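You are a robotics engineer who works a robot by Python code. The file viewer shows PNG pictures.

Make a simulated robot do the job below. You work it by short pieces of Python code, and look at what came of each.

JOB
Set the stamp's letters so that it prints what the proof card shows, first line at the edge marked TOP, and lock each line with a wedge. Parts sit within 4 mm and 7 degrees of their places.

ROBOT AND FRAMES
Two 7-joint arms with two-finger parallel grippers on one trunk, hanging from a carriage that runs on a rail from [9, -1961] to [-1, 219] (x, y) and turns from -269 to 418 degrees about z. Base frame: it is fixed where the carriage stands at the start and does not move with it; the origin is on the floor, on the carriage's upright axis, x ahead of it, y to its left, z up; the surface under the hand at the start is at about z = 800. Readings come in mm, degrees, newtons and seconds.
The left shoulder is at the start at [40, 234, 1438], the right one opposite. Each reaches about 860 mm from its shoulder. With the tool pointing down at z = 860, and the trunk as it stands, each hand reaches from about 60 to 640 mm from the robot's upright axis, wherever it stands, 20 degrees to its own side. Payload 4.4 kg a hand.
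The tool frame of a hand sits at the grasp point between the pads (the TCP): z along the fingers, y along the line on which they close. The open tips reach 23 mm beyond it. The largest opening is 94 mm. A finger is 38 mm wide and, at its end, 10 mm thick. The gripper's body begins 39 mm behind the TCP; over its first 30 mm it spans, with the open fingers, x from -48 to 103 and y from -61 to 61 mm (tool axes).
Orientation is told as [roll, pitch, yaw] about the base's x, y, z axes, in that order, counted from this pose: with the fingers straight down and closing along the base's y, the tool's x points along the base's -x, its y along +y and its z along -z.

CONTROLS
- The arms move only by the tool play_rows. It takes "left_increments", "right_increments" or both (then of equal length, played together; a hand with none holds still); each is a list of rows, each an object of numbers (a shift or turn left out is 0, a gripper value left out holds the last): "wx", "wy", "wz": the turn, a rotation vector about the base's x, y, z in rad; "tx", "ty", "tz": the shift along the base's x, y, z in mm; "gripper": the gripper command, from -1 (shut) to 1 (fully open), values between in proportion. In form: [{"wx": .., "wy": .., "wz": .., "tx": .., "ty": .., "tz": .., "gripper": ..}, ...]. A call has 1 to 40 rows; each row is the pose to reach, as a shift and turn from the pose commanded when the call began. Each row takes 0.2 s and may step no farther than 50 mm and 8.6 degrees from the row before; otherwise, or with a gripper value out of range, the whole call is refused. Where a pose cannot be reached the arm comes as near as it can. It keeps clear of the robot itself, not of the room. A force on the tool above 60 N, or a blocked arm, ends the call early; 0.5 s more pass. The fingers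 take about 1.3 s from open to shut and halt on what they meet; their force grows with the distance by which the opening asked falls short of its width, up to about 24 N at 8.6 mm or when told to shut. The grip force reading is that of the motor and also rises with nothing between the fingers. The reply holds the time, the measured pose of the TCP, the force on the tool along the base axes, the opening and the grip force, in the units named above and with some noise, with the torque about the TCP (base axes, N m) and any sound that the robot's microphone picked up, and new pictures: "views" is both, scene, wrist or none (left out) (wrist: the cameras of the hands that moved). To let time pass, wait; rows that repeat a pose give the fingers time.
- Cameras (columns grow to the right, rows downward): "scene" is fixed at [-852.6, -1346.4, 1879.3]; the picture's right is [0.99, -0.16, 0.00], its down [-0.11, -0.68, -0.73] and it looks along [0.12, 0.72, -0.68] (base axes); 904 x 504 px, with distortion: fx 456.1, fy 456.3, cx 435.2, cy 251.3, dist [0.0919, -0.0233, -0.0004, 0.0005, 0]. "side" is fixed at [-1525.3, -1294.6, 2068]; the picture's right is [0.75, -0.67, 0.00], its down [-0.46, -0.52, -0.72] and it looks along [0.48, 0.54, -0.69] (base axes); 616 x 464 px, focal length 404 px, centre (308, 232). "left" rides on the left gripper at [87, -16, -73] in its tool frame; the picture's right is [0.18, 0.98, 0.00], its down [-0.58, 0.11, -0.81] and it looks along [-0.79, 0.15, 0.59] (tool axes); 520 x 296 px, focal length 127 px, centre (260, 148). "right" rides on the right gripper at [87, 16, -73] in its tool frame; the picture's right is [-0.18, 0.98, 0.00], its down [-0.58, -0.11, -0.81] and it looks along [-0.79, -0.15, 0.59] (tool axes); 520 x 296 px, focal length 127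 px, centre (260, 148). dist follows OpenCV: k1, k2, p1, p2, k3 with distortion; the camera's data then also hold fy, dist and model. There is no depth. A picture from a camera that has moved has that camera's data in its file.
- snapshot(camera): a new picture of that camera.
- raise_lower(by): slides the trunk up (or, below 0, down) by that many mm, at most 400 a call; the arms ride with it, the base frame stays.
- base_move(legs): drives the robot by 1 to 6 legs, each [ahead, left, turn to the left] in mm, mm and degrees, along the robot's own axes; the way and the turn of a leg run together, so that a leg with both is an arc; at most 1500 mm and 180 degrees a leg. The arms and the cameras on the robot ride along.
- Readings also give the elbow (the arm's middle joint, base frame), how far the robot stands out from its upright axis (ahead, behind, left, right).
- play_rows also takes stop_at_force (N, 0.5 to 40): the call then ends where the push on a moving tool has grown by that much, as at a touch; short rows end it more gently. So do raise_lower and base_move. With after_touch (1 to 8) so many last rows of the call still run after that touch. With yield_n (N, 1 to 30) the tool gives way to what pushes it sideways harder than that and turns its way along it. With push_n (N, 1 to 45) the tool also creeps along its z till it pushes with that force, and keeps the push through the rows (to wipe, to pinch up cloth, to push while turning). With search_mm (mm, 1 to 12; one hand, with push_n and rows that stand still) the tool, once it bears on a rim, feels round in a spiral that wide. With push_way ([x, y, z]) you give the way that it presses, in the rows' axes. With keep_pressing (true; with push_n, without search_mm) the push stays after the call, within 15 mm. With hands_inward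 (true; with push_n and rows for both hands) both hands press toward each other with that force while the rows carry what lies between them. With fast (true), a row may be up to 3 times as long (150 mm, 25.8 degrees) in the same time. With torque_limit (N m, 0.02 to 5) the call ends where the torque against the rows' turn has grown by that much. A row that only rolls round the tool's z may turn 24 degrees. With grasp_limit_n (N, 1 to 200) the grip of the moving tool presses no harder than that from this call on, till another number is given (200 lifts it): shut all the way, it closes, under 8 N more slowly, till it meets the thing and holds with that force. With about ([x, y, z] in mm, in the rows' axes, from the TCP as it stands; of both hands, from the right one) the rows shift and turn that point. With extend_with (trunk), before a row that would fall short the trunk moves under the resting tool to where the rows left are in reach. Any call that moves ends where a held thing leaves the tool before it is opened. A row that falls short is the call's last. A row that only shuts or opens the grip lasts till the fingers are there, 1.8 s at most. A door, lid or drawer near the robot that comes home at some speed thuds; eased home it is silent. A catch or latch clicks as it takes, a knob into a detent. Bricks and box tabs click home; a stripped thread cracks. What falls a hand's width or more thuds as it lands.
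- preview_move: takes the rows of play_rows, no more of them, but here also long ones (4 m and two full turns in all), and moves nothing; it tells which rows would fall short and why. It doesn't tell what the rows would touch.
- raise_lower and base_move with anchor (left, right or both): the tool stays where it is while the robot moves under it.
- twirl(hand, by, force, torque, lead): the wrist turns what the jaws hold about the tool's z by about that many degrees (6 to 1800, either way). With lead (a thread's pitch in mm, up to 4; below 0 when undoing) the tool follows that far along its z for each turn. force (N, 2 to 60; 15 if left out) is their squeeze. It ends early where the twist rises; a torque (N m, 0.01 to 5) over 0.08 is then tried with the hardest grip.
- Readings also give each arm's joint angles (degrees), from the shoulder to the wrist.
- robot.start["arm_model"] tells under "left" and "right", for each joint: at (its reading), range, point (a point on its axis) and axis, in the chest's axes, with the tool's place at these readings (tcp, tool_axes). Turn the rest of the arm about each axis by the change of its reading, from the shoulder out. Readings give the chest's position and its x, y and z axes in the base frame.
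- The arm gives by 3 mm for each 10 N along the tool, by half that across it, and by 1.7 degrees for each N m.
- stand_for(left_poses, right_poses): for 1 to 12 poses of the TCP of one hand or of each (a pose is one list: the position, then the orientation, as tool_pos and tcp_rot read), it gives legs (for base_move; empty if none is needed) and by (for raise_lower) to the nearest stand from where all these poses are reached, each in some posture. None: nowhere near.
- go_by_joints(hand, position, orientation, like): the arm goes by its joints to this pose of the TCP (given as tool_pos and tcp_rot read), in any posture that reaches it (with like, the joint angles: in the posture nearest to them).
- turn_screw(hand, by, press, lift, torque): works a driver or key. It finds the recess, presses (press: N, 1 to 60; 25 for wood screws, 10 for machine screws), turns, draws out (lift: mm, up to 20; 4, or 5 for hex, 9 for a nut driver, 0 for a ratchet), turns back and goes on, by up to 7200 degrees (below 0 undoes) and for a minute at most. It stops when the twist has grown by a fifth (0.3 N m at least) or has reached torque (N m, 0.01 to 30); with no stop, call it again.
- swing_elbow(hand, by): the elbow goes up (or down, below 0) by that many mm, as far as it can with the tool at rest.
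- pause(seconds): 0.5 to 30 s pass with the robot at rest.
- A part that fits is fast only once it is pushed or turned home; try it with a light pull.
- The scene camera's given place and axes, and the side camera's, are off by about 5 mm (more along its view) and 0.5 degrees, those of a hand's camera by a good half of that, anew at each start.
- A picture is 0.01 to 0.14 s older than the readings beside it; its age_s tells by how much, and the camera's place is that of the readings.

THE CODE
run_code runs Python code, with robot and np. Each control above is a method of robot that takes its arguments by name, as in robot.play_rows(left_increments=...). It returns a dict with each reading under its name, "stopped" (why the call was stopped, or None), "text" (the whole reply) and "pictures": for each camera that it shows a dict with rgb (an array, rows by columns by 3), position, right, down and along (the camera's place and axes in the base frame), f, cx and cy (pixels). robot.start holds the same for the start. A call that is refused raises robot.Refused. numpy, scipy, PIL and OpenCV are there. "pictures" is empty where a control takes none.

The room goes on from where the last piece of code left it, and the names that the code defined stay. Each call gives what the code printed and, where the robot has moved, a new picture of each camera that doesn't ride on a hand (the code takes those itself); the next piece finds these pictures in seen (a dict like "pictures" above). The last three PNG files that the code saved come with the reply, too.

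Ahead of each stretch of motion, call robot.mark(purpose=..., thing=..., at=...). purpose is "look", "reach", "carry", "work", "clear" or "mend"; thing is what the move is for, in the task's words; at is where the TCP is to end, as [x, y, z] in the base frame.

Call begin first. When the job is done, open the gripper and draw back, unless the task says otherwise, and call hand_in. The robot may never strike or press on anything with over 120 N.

Request:
begin()

```text
The code runs in /workdir/runs/start0.
time_s: 0.0
left_tool_pos: [306.8, 460.8, 1153.7]
left_tcp_rot: [0.0, 0.0, 0.0]
left_contact_force: [-0.6, -0.7, -0.3]
left_ft_torque: [0.01, -0.02, 0.02]
left_grip_width: 94.0
left_grasp_force: 0.0
left_joint angles: [-21.9, 59.8, 19.1, 127.1, 64.1, -102.2, 23.6]
left_elbow: [1.4, 561.2, 1262.3]
right_tool_pos: [508.6, 95.3, 1133.7]
right_tcp_rot: [-0.1, 0.1, 0.0]
right_contact_force: [-0.1, -0.3, 0.1]
right_ft_torque: [0.01, 0.01, 0.01]
right_grip_width: 94.3
right_grasp_force: 0.1
right_joint angles: [48.6, -6.9, -53.4, 76.2, 36.2, -109.9, 58.6]
right_elbow: [327.8, -162.5, 1208.0]
trunk travel left (down, up): [-575.0, 195.0]
robot x, y, heading: [-4.5, 0.4, 0.1]
stands out: [562.0, 94.0, 644.0, 298.0]
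chest position: [-0.7, 0.3, 1436.5]
chest axes: [[1.0, 0.0, 0.0], [0.0, 1.0, 0.0], [0.0, 0.0, 1.0]]
at 0 s; pictures: scene, side
```

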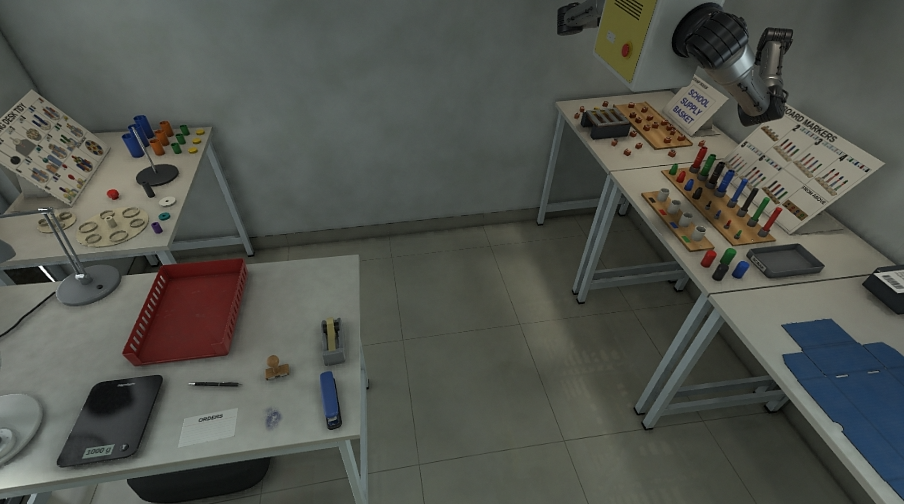

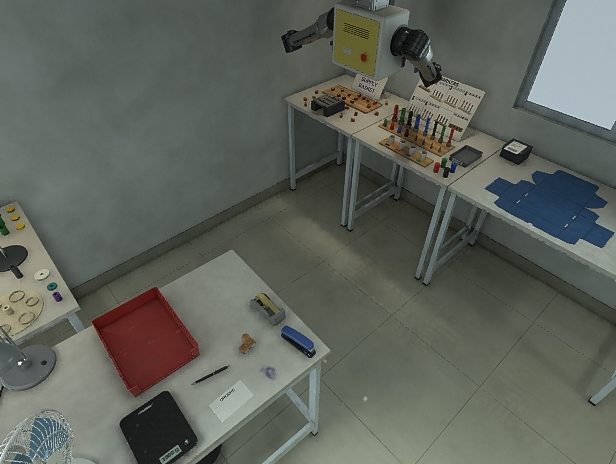

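```python
from PIL import Image
import cv2, json
print(robot.start.keys())
print(robot.start['arm_model'])
P=robot.start['pictures']
for k,v in P.items(): print(k,{a:b for a,b in v.items() if a!='rgb'})
def save(rgb,name,box=None,s=1):
    im=Image.fromarray(np.asarray(rgb).astype(np.uint8))
    if box: im=im.crop(box)
    if s!=1: im=im.resize((int(im.width*s),int(im.height*s)),Image.LANCZOS)
    im.save(name)
save(P['scene']['rgb'],'a.png',(550,60,770,200),6)
L=robot.snapshot(camera='left'); R=robot.snapshot(camera='right')
print(L.keys())
for r in (L,R):
    for k,v in r['pictures'].items(): print(k,{a:b for a,b in v.items() if a!='rgb'})
save(L['pictures']['left']['rgb'],'l.png',None,3)
save(R['pictures']['right']['rgb'],'r.png',None,3)
```

```text
dict_keys(['stopped', 'text', 'time_s', 'left_tool_pos', 'left_tcp_rot', 'left_contact_force', 'left_ft_torque', 'left_grip_width', 'left_grasp_force', 'left_joint angles', 'left_elbow', 'right_tool_pos', 'right_tcp_rot', 'right_contact_force', 'right_ft_torque', 'right_grip_width', 'right_grasp_force', 'right_joint angles', 'right_elbow', 'trunk travel left (down, up)', 'robot x, y, heading', 'stands out', 'chest position', 'chest axes', 'pictures', 'arm_model'])
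{'left': {'at': [-21.85, 59.77, 19.07, 127.14, 64.14, -102.18, 23.56], 'range': [[-66.0, 170.0], [-23.0, 147.0], [-147.0, 147.0], [2.0, 144.0], [-164.0, 164.0], [-115.0, 115.0], [-172.0, 172.0]], 'point': [[40.0, 161.4, 0.0], [40.0, 234.3, 0.0], [18.9, 331.4, -52.5], [0.5, 563.1, -177.8], [107.8, 547.0, -169.2], [306.1, 460.6, -122.6], [306.1, 460.6, -177.6]], 'axis': [[0.0, -1.0, 0.0], [0.9281, 0.0, -0.3722], [0.1874, -0.864, 0.4673], [-0.0007, -0.4759, -0.8795], [-0.8962, 0.3905, -0.2106], [-0.3995, -0.9167, 0.0004], [0.0004, 0.0003, 1.0]], 'slides': [False, False, False, False, False, False, False], 'tcp': [306.0, 460.6, -284.6], 'tool_axes': [[-1.0, -0.0003, 0.0004], [-0.0003, 1.0, -0.0003], [-0.0004, -0.0003, -1.0]]}, 'right': {'at': [48.65, -6.9, -53.39, 76.15, 36.16, -109.85, 58.55], 'range': [[-66.0, 170.0], [-23.0, 147.0], [-147.0, 147.0], [2.0, 144.0], [-164.0, 164.0], [-115.0, 115.0], [-172.0, 172.0]], 'point': [[40.0, -161.4, 0.0], [40.0, -234.4, 0.0], [123.7, -220.8, -73.7], [329.1, -164.4, -229.6], [400.5, -83.1, -218.0], [509.0, 94.5, -142.9], [509.0, 94.5, -197.9]], 'axis': [[0.0, -1.0, 0.0], [-0.6607, 0.0, -0.7506], [0.7452, 0.1202, -0.6559], [0.5842, -0.592, 0.5552], [0.4906, 0.8025, 0.3395], [0.8532, -0.5216, 0.0002], [0.0002, -0.0002, -1.0]], 'slides': [False, False, False, False, False, False, False], 'tcp': [509.1, 94.4, -304.9], 'tool_axes': [[-1.0, -0.0001, -0.0002], [-0.0001, 1.0, -0.0002], [0.0002, -0.0002, -1.0]]}}
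scene {'position': array([ -852.6, -1346.4,  1879.3]), 'right': array([ 0.9869, -0.1612,  0.    ]), 'down': array([-0.1104, -0.6757, -0.7288]), 'along': array([ 0.1175,  0.7193, -0.6847]), 'f': 456.1, 'cx': 435.2, 'cy': 251.3, 'fy': 456.3, 'dist': array([ 0.0919, -0.0233, -0.0004,  0.0005,  0.    ]), 'model': 'radial', 'age_s': 0.08}
right {'position': array([ 422.8,  110. , 1207.1]), 'right': array([1.830e-01, 9.831e-01, 3.000e-04]), 'down': array([ 0.5812, -0.1085,  0.8065]), 'along': array([ 0.7929, -0.1473, -0.5913]), 'f': 127.1, 'cx': 260.0, 'cy': 148.0, 'age_s': 0.078}
left {'position': array([ 218.2,  444.3, 1227.3]), 'right': array([-0.1822,  0.9833,  0.    ]), 'down': array([0.5823, 0.108 , 0.8058]), 'along': array([ 0.7923,  0.1469, -0.5922]), 'f': 127.1, 'cx': 260.0, 'cy': 148.0, 'age_s': 0.079}
side {'position': array([-1525.3, -1294.6,  2068. ]), 'right': array([ 0.7466, -0.6653,  0.    ]), 'down': array([-0.4603, -0.5165, -0.722 ]), 'along': array([ 0.4804,  0.5391, -0.6919]), 'f': 403.5, 'cx': 308.0, 'cy': 232.0, 'age_s': 0.072}
dict_keys(['stopped', 'text', 'taken', 'pictures'])
left {'position': array([ 218.2,  444.3, 1227.3]), 'right': array([-0.1822,  0.9833,  0.    ]), 'down': array([0.5823, 0.108 , 0.8058]), 'along': array([ 0.7923,  0.1469, -0.5922]), 'f': 127.1, 'cx': 260.0, 'cy': 148.0, 'age_s': 0.079}
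right {'position': array([ 422.8,  110. , 1207.1]), 'right': array([1.830e-01, 9.831e-01, 3.000e-04]), 'down': array([ 0.5812, -0.1085,  0.8065]), 'along': array([ 0.7929, -0.1473, -0.5913]), 'f': 127.1, 'cx': 260.0, 'cy': 148.0, 'age_s': 0.078}
at 0 s; pictures: a.png, l.png, r.png
```

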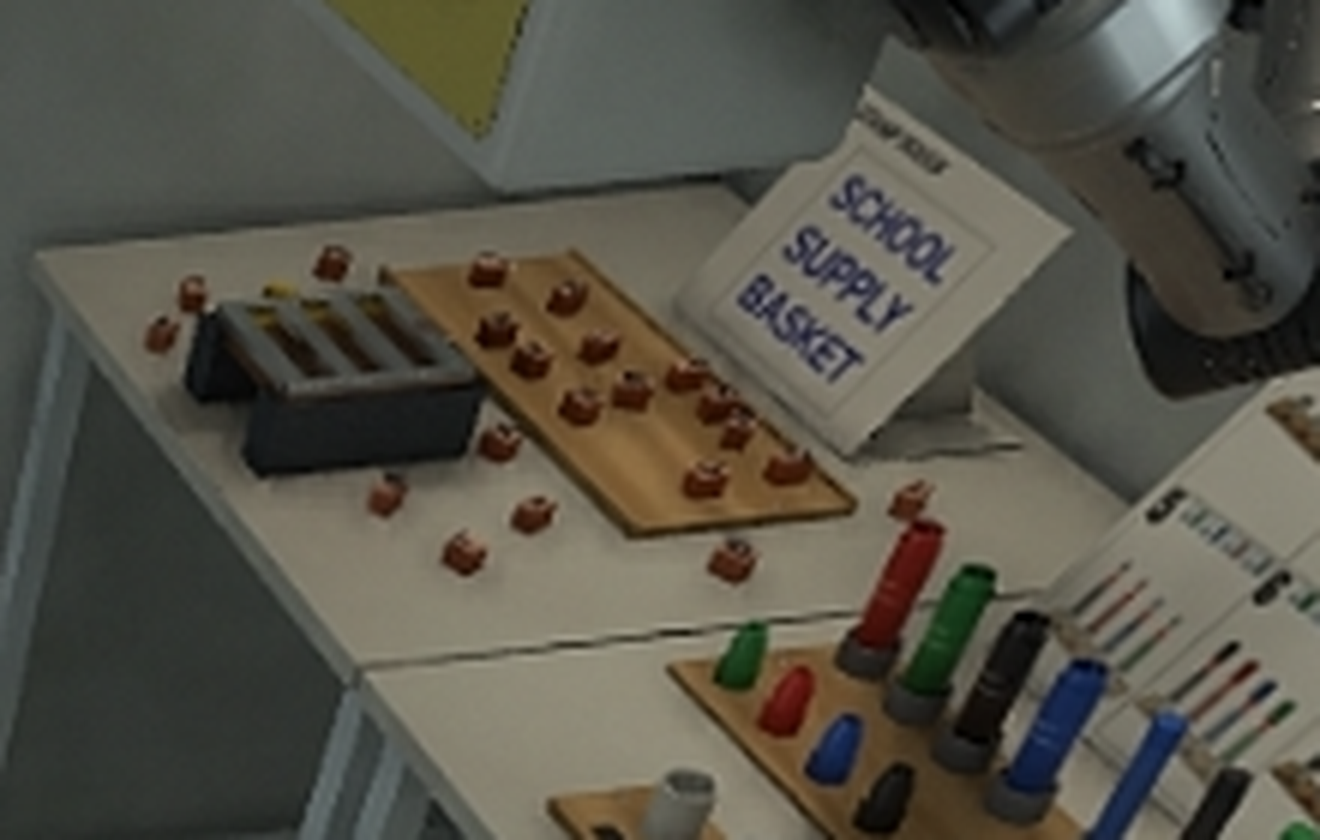

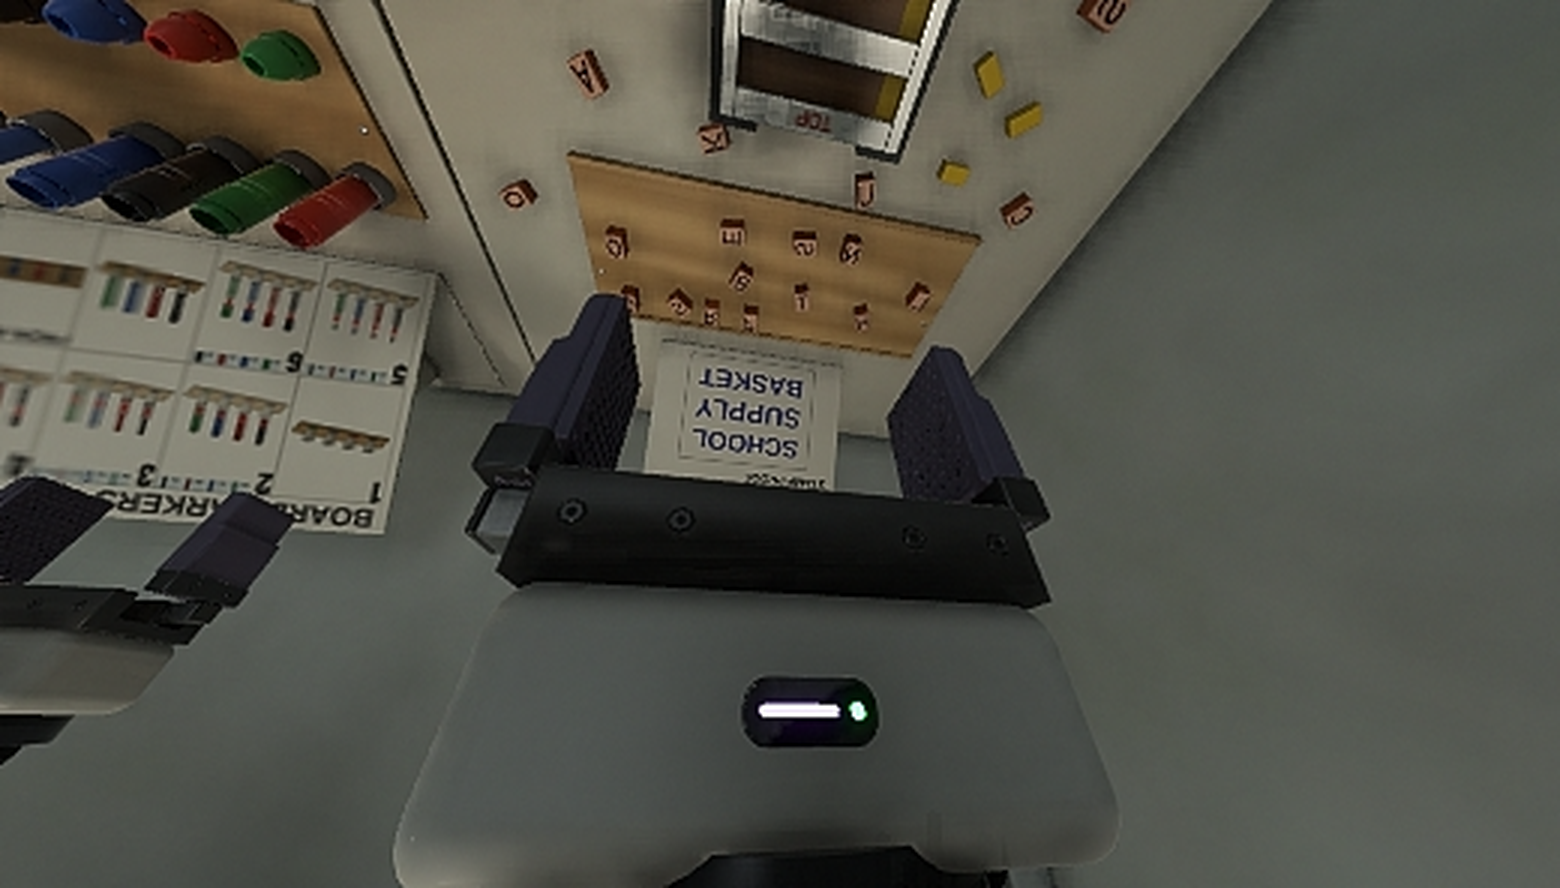

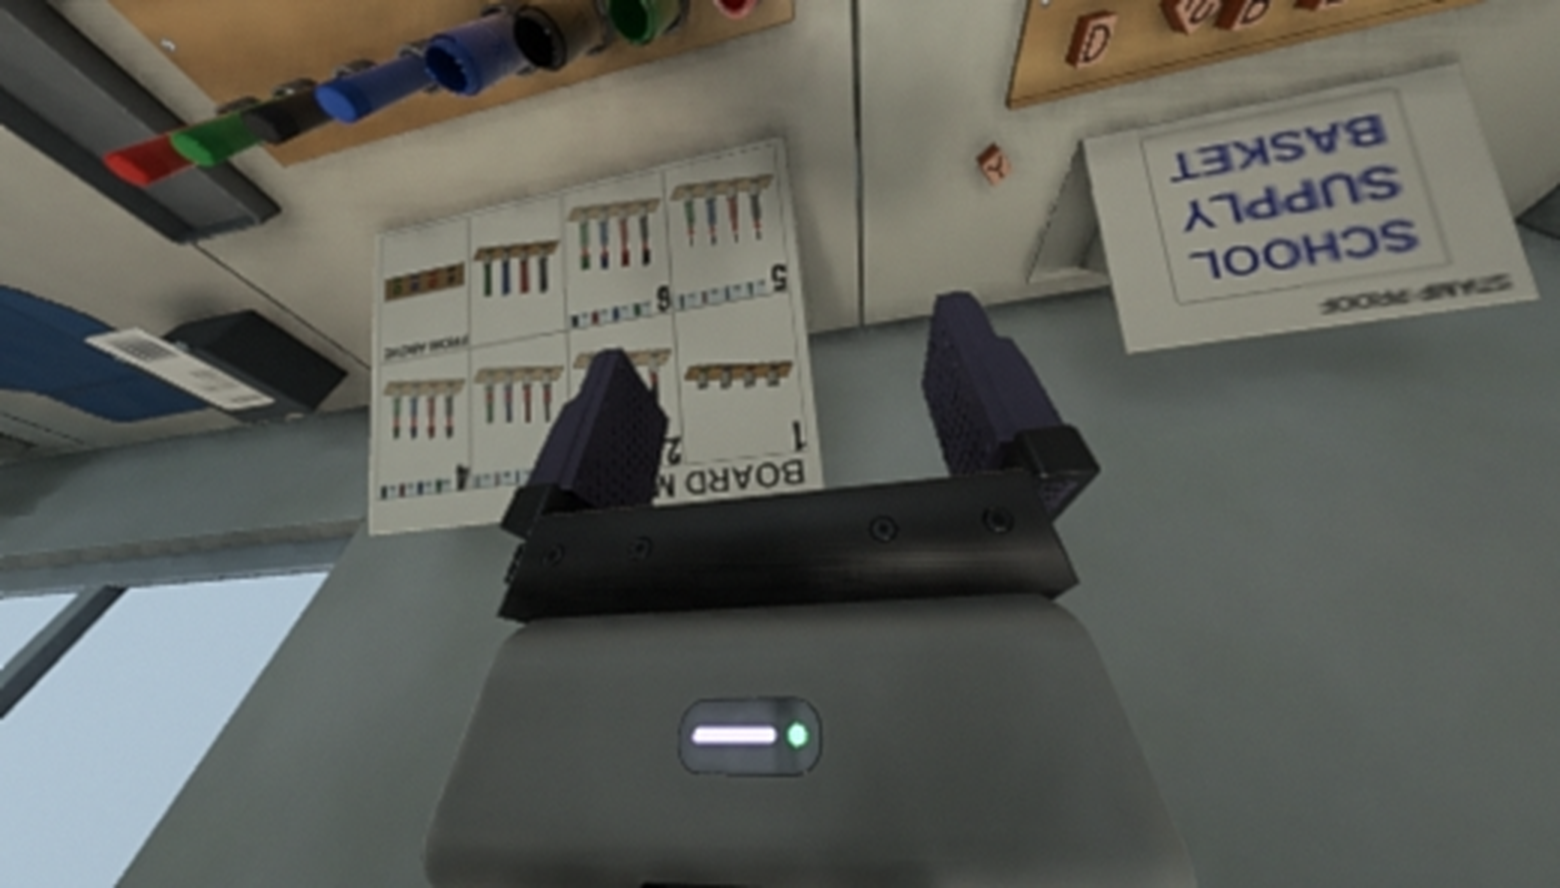

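```python
from scipy.spatial.transform import Rotation as Rot
def proj(c,X):
    X=np.asarray(X,float); d=X-c['position']
    z=d@c['along']; x=(d@c['right'])/z; y=(d@c['down'])/z
    if c.get('dist') is not None:
        k1,k2,p1,p2,k3=c['dist']; r2=x*x+y*y; k=1+k1*r2+k2*r2**2+k3*r2**3
        x,y=x*k+2*p1*x*y+p2*(r2+2*x*x), y*k+p1*(r2+2*y*y)+2*p2*x*y
    return np.stack([c['cx']+c['f']*x,c['cy']+c.get('fy',c['f'])*y],-1)
def ray(c,u,v):
    x=(u-c['cx'])/c['f']; y=(v-c['cy'])/c.get('fy',c['f'])
    if c.get('dist') is not None:
        p=cv2.undistortPoints(np.array([[[x,y]]],float),np.eye(3),np.array(c['dist']))[0,0]; x,y=p
    d=c['along']+x*c['right']+y*c['down']; return d/np.linalg.norm(d)
def hit(c,u,v,z):
    d=ray(c,u,v); return c['position']+d*(z-c['position'][2])/d[2]
def ortho(c,z,x0,x1,y0,y1,s=3,grid=50,name=None,rgb=None):
    # up=+x, right=-y
    xs=x1-(np.arange(int((x1-x0)*s))+.5)/s; ys=y1-(np.arange(int((y1-y0)*s))+.5)/s
    Y,X=np.meshgrid(ys,xs); W=np.stack([X,Y,np.full_like(X,z)],-1)
    uv=proj(c,W).astype(np.float32)
    src=np.asarray(c['rgb'] if rgb is None else rgb)
    im=cv2.remap(src.astype(np.float32),uv[...,0]-0.5,uv[...,1]-0.5,cv2.INTER_CUBIC)
    im=np.clip(im,0,255).astype(np.uint8).copy()
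    im[((W-c['position'])@c['along'])<=0]=0
    if grid:
        for x in np.arange(np.ceil(x0/grid)*grid,x1,grid):
            r=int((x1-x)*s); cv2.line(im,(0,r),(12,r),(0,255,255),1); cv2.putText(im,'%d'%x,(14,r+4),0,0.45,(0,255,255),1)
            for y in np.arange(np.ceil(y0/grid)*grid,y1,grid):
                q=int((y1-y)*s); cv2.drawMarker(im,(q,r),(0,255,255),cv2.MARKER_CROSS,6,1)
        for y in np.arange(np.ceil(y0/grid)*grid,y1,grid):
            q=int((y1-y)*s); cv2.putText(im,'%d'%y,(q-14,14),0,0.45,(0,255,255),1)
    if name: Image.fromarray(im).save(name)
    return im
def avg(cam,n=6):
    cs=[robot.snapshot(camera=cam)['pictures'][cam] for i in range(n)]
    c=dict(cs[0]); c['rgb']=np.mean([k['rgb'].astype(np.float32) for k in cs],0)
    for k in ('position','right','down','along'): c[k]=np.mean([q[k] for q in cs],0)
    return c
S0=avg('scene',10); D0=avg('side',10); L0=avg('left',8); R0=avg('right',8)
ortho(L0,815,150,700,150,750,2.4,name='l.png')
ortho(S0,815,100,700,150,750,2,name='a.png')
save(D0['rgb'],'b.png',(280,60,400,150),10)
```

```text
at 0 s; pictures: l.png, a.png, b.png
```

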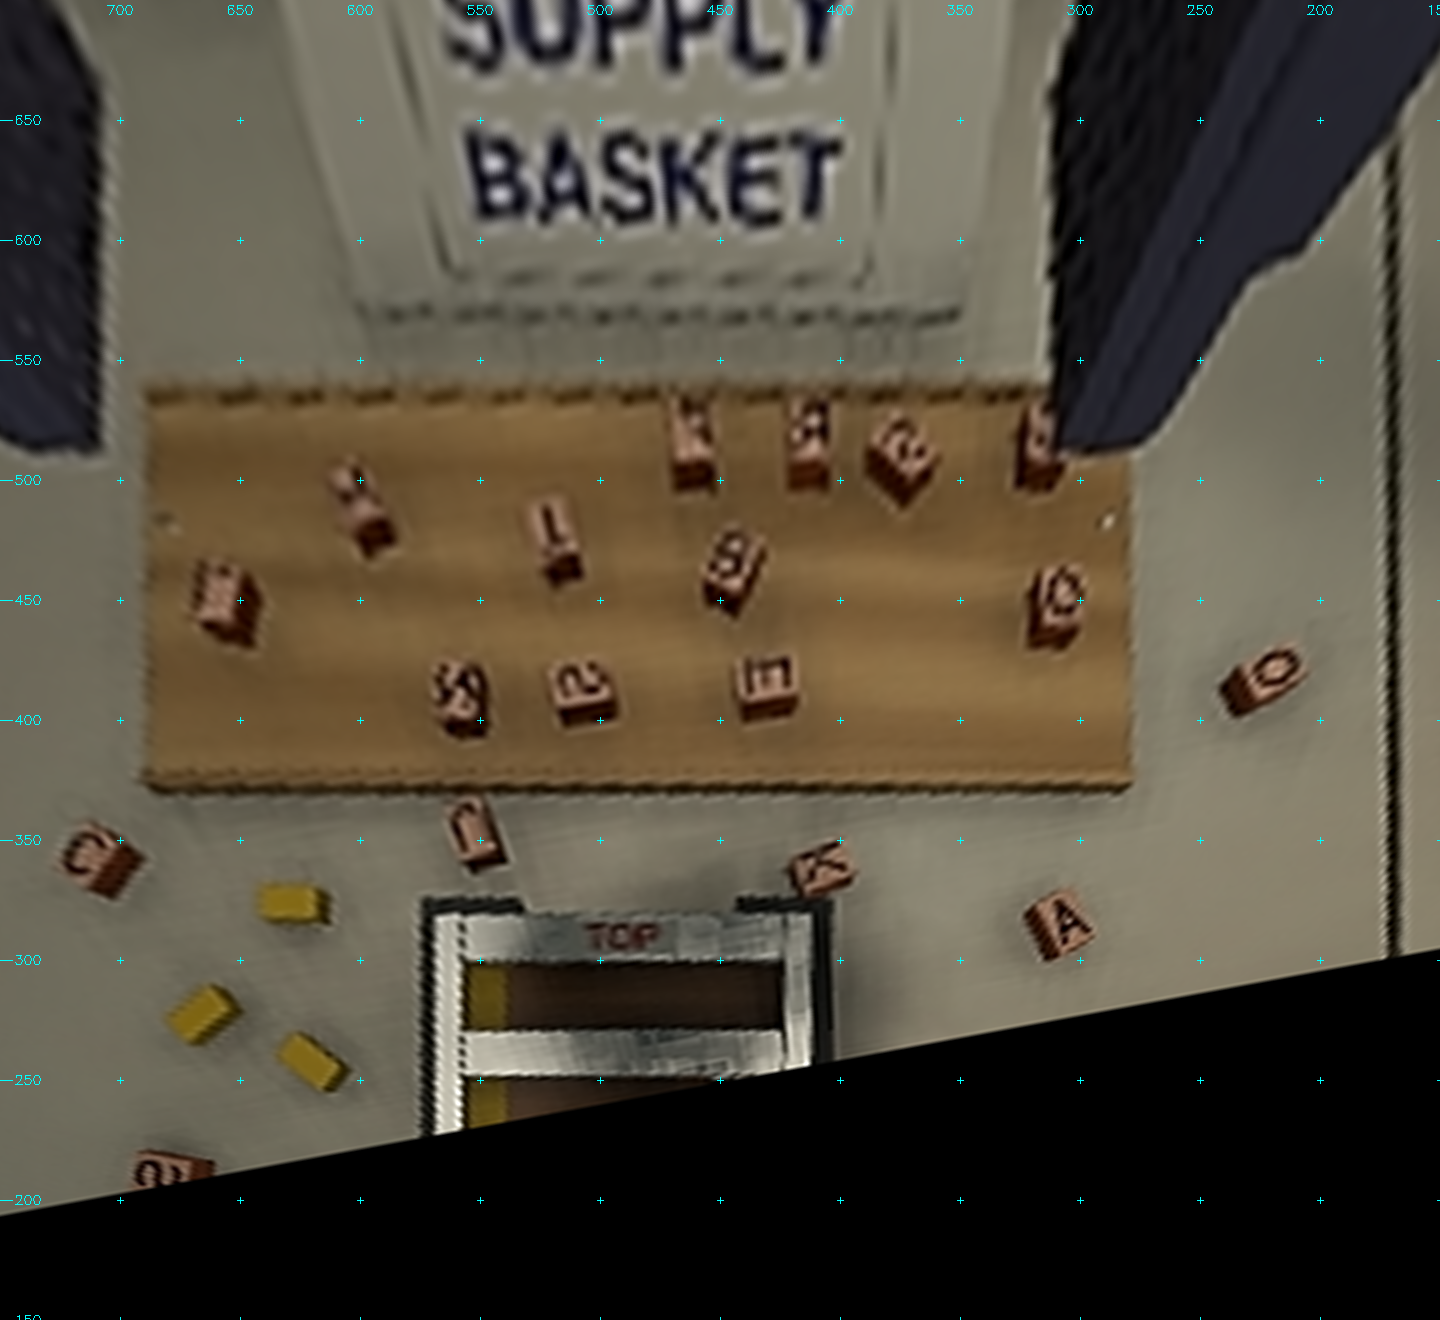

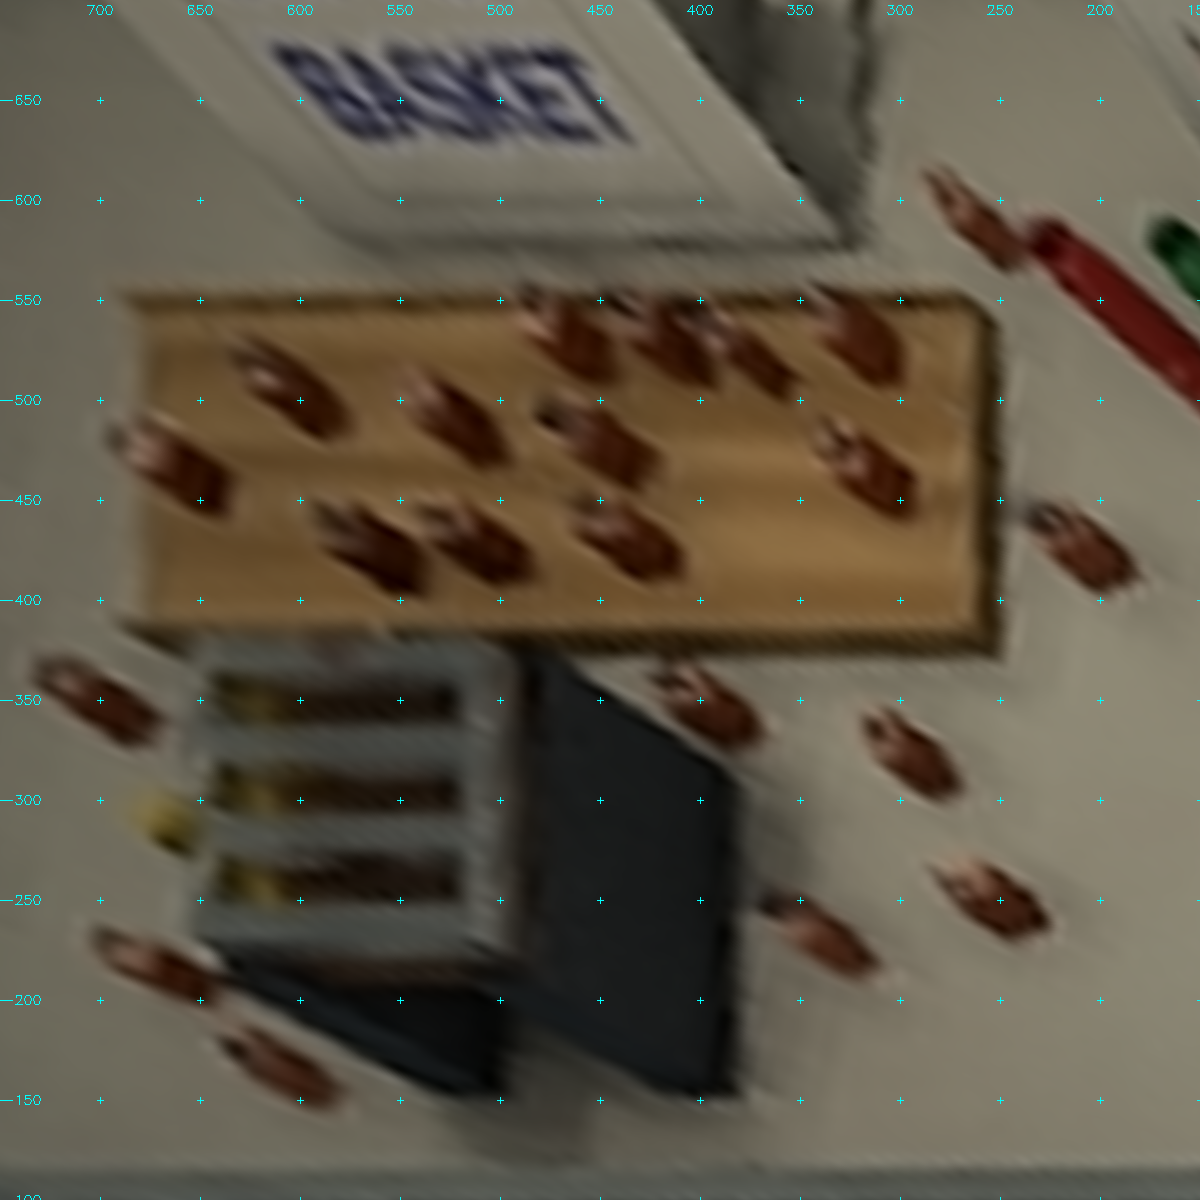

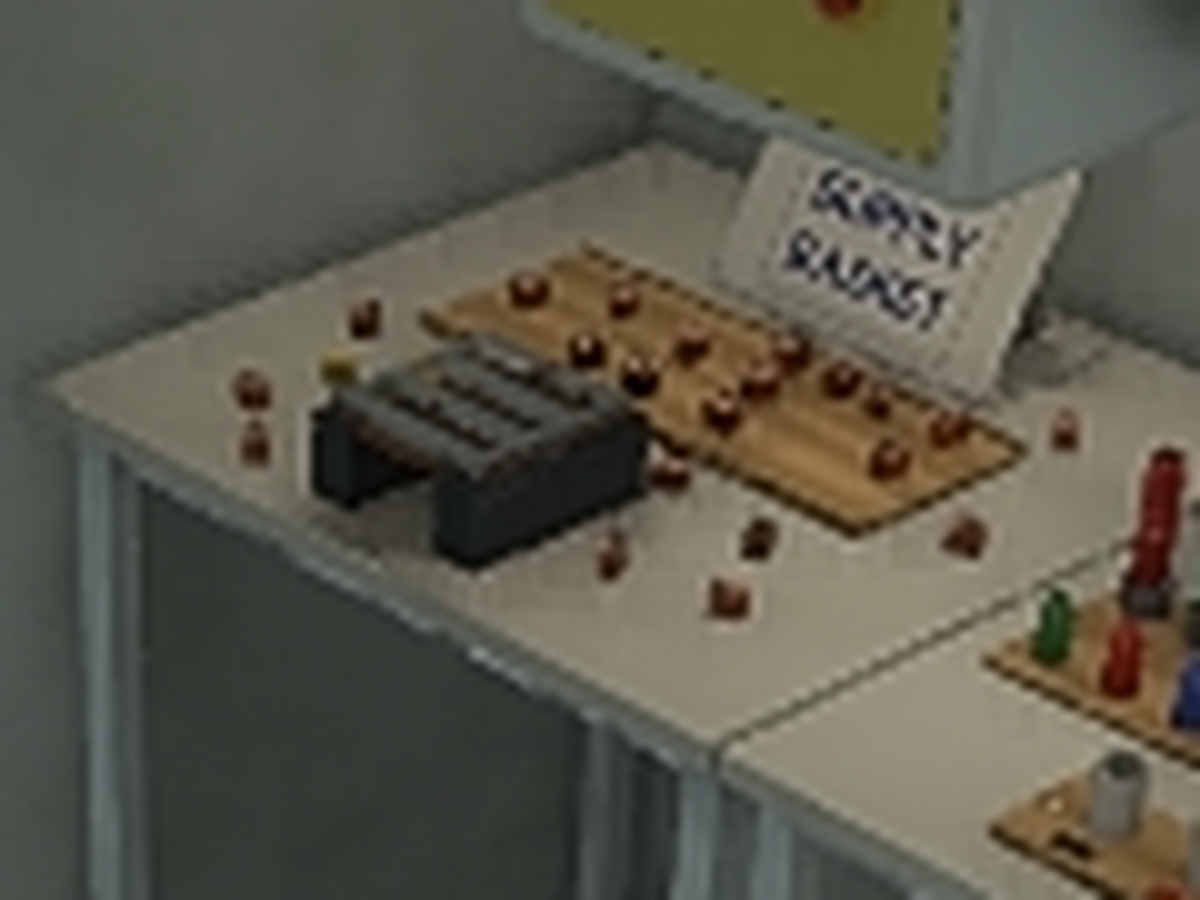

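```python
save(S0['rgb'],'a.png',(200,0,904,330),2.2)
for p in [(260,249),(400,234),(530,220)]: print('wall/floor',hit(S0,*p,0).round())
for p in [(555.5,102),(670,90),(609.5,171.5),(738,144)]: print('table',hit(S0,*p,800).round())
for p in [(1275/3,0),(975/3,380/3),(890/3,438/3),(460/3,390/3)]: print('L table',hit(L0,*p,800).round())
print(robot.stand_for(left_poses=[[230,480,900,0,0,90],[230,480,900,0,0,-90],[520,460,835,0,0,90],[440,655,835,0,0,90],[340,710,830,0,0,0],[160,600,830,0,0,0],[245,245,830,0,0,0],[575,250,830,0,0,45]]))
print(robot.start['text'])
import inspect
print([a for a in dir(robot) if not a.startswith('_')])
```

```text
wall/floor [-1560.   816.     0.]
wall/floor [-722.  820.    0.]
wall/floor [122. 820.  -0.]
table [129. 801. 800.]
table [755. 813. 800.]
table [127. 149. 800.]
table [753. 251. 800.]
L table [184. 807. 800.]
L table [571. 815. 800.]
L table [734. 747. 800.]
L table [740.  25. 800.]
{'stopped': None, 'text': 'legs: [[-0.3, 69.8, 0.0], [0.0, 0.0, -15.0]]\nby: -200.0', 'legs': [[-0.3, 69.8, 0.0], [0.0, 0.0, -15.0]], 'by': -200.0, 'pictures': {}}
time_s: 0.0
left_tool_pos: [306.8, 460.8, 1153.7]
left_tcp_rot: [0.0, 0.0, 0.0]
left_contact_force: [-0.6, -0.7, -0.3]
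left_ft_torque: [0.01, -0.02, 0.02]
left_grip_width: 94.0
left_grasp_force: 0.0
left_joint angles: [-21.9, 59.8, 19.1, 127.1, 64.1, -102.2, 23.6]
left_elbow: [1.4, 561.2, 1262.3]
right_tool_pos: [508.6, 95.3, 1133.7]
right_tcp_rot: [-0.1, 0.1, 0.0]
right_contact_force: [-0.1, -0.3, 0.1]
right_ft_torque: [0.01, 0.01, 0.01]
right_grip_width: 94.3
right_grasp_force: 0.1
right_joint angles: [48.6, -6.9, -53.4, 76.2, 36.2, -109.9, 58.6]
right_elbow: [327.8, -162.5, 1208.0]
trunk travel left (down, up): [-575.0, 195.0]
robot x, y, heading: [-4.5, 0.4, 0.1]
stands out: [562.0, 94.0, 644.0, 298.0]
chest position: [-0.7, 0.3, 1436.5]
chest axes: [[1.0, 0.0, 0.0], [0.0, 1.0, 0.0], [0.0, 0.0, 1.0]]
['Refused', 'start']
at 0 s; pictures: scene, side, a.png
```

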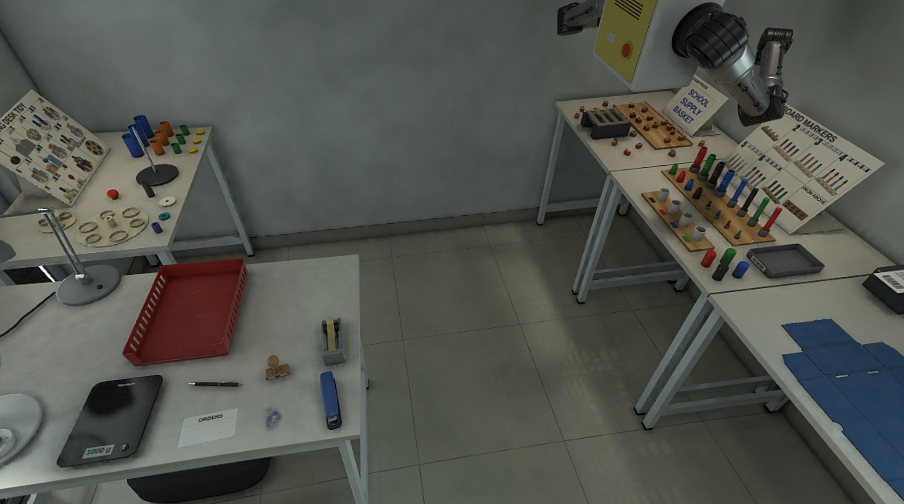

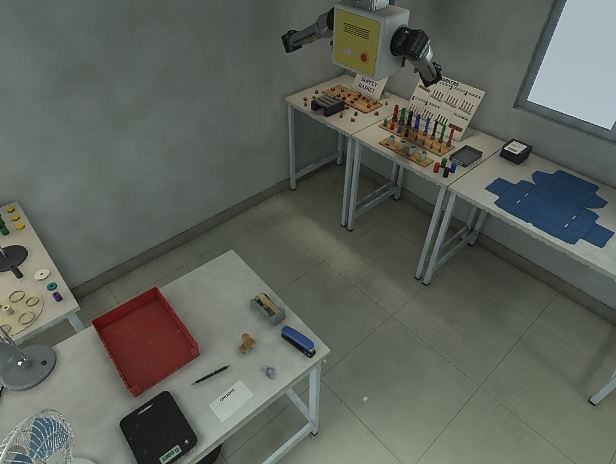

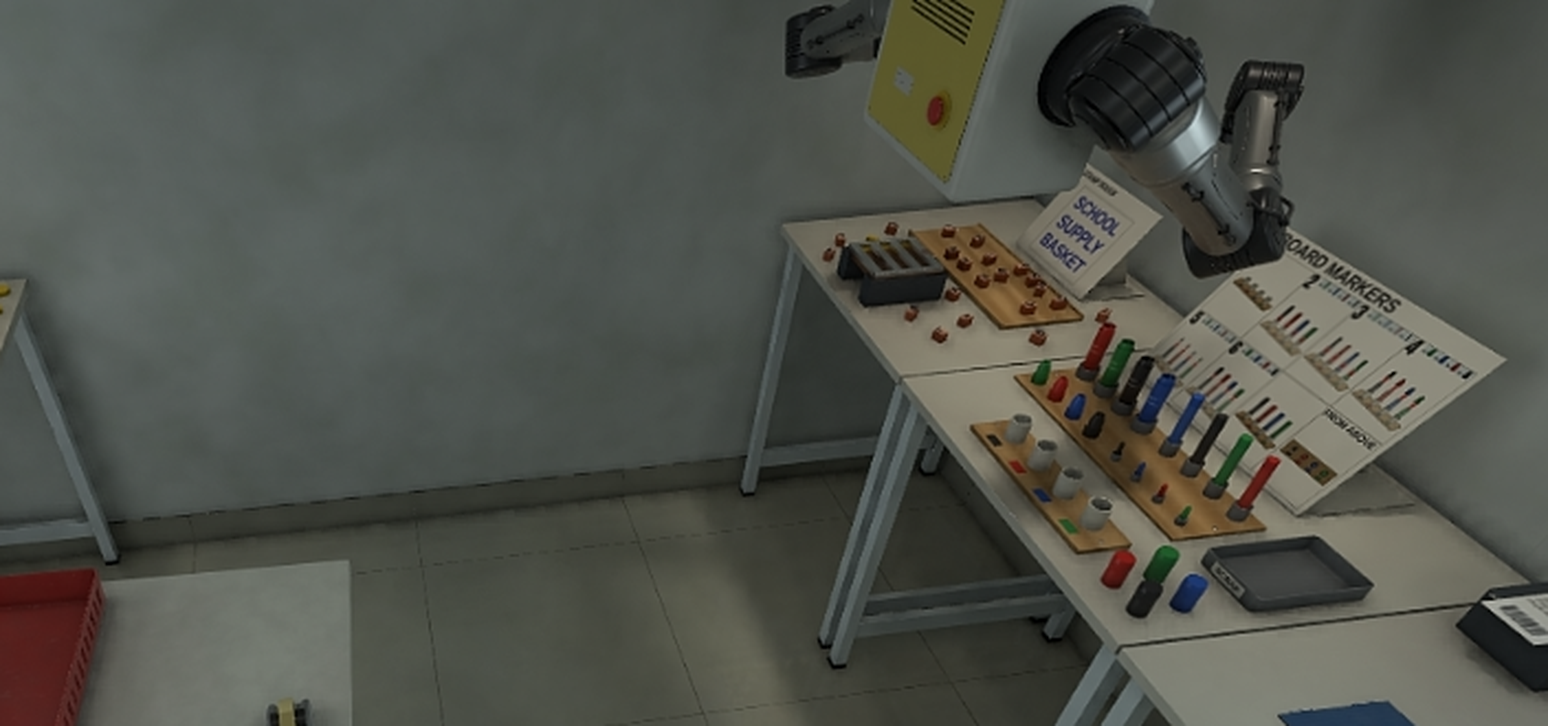

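```python
def tri(obs):
    A=np.zeros((3,3)); b=np.zeros(3)
    for c,u,v in obs:
        d=ray(c,u,v); M=np.eye(3)-np.outer(d,d); A+=M; b+=M@c['position']
    X=np.linalg.solve(A,b)
    return X,[np.round(proj(c,X)-[u,v],1).tolist() for c,u,v in obs]
print('red pen top',tri([(S0,704,148),(L0,295/3,232/3),(D0,396.5,105.5)]))
print('green pen top',tri([(S0,712,155.5),(L0,210/3,218/3),(R0,635/3,18/3)]))
print('card top right',tri([(S0,550+1072/6,60+232/6),(R0,1128/3,352/3),(D0,388,77.2)]))
print('card bottom right',tri([(S0,550+845/6,60+455/6),(R0,1083/3,140/3),(L0,662/3,340/3)]))
R_0=np.diag([-1.,1,-1])
def Rtool(rpy): return Rot.from_euler('xyz',rpy,degrees=True).as_matrix()@R_0
import time
```

```text
red pen top (array([438.96520415,  84.13378529, 909.47834229]), [[-2.5, 0.6], [0.1, 2.5], [0.6, 0.1]])
green pen top (array([438.40502514,  27.89164819, 909.21771262]), [[-2.0, 0.7], [0.6, 2.4], [-1.1, 1.2]])
card top right (array([718.60512274, 387.27505328, 929.24003968]), [[-4.1, 4.0], [-0.0, 1.5], [1.0, -2.3]])
card bottom right (array([581.86056339, 344.17433234, 805.28097432]), [[-2.2, 0.6], [-0.9, 2.1], [-0.7, 0.9]])
at 0 s; pictures: none, as the robot has not moved
```

```python
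robot.mark(purpose='reach',thing='letters (bring them into the left arm\'s reach)',at=[307,461,1014])
r=robot.raise_lower(by=-140)
print(r['text'])
VIEWS=[]
def shot(tag,n=6):
    c=avg('left',n); c['tag']=tag; VIEWS.append(c); return c
L0['tag']='start'; VIEWS.append(L0)
c=shot('low')
ortho(c,820,200,600,190,750,2.6,name='l.png')
save(c['rgb'],'a.png',None,3)
```

```text
time_s: 2.2
left_tool_pos: [307.0, 460.9, 1013.9]
left_tcp_rot: [0.0, 0.0, 0.0]
left_contact_force: [0.4, -0.5, -0.1]
left_ft_torque: [0.01, 0.01, 0.03]
left_grip_width: 94.0
left_grasp_force: 0.1
left_joint angles: [-21.8, 59.9, 19.1, 127.2, 64.3, -102.2, 23.6]
left_elbow: [1.0, 564.1, 1119.8]
right_tool_pos: [508.3, 95.8, 993.7]
right_tcp_rot: [-0.1, 0.1, 0.0]
right_contact_force: [0.5, 0.0, 0.0]
right_ft_torque: [0.0, 0.01, 0.0]
right_grip_width: 94.3
right_grasp_force: 0.1
right_joint angles: [48.7, -6.9, -53.3, 76.2, 36.2, -110.0, 58.6]
right_elbow: [333.6, -162.2, 1070.8]
trunk travel left (down, up): [-435.0, 335.0]
robot x, y, heading: [-4.5, 0.4, 0.1]
stands out: [562.0, 94.0, 645.0, 298.0]
chest position: [0.0, -0.6, 1297.7]
chest axes: [[1.0, 0.0, 0.0001], [0.0, 1.0, 0.0001], [-0.0001, -0.0001, 1.0]]
at 2 s; pictures: scene, side, l.png, a.png
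```

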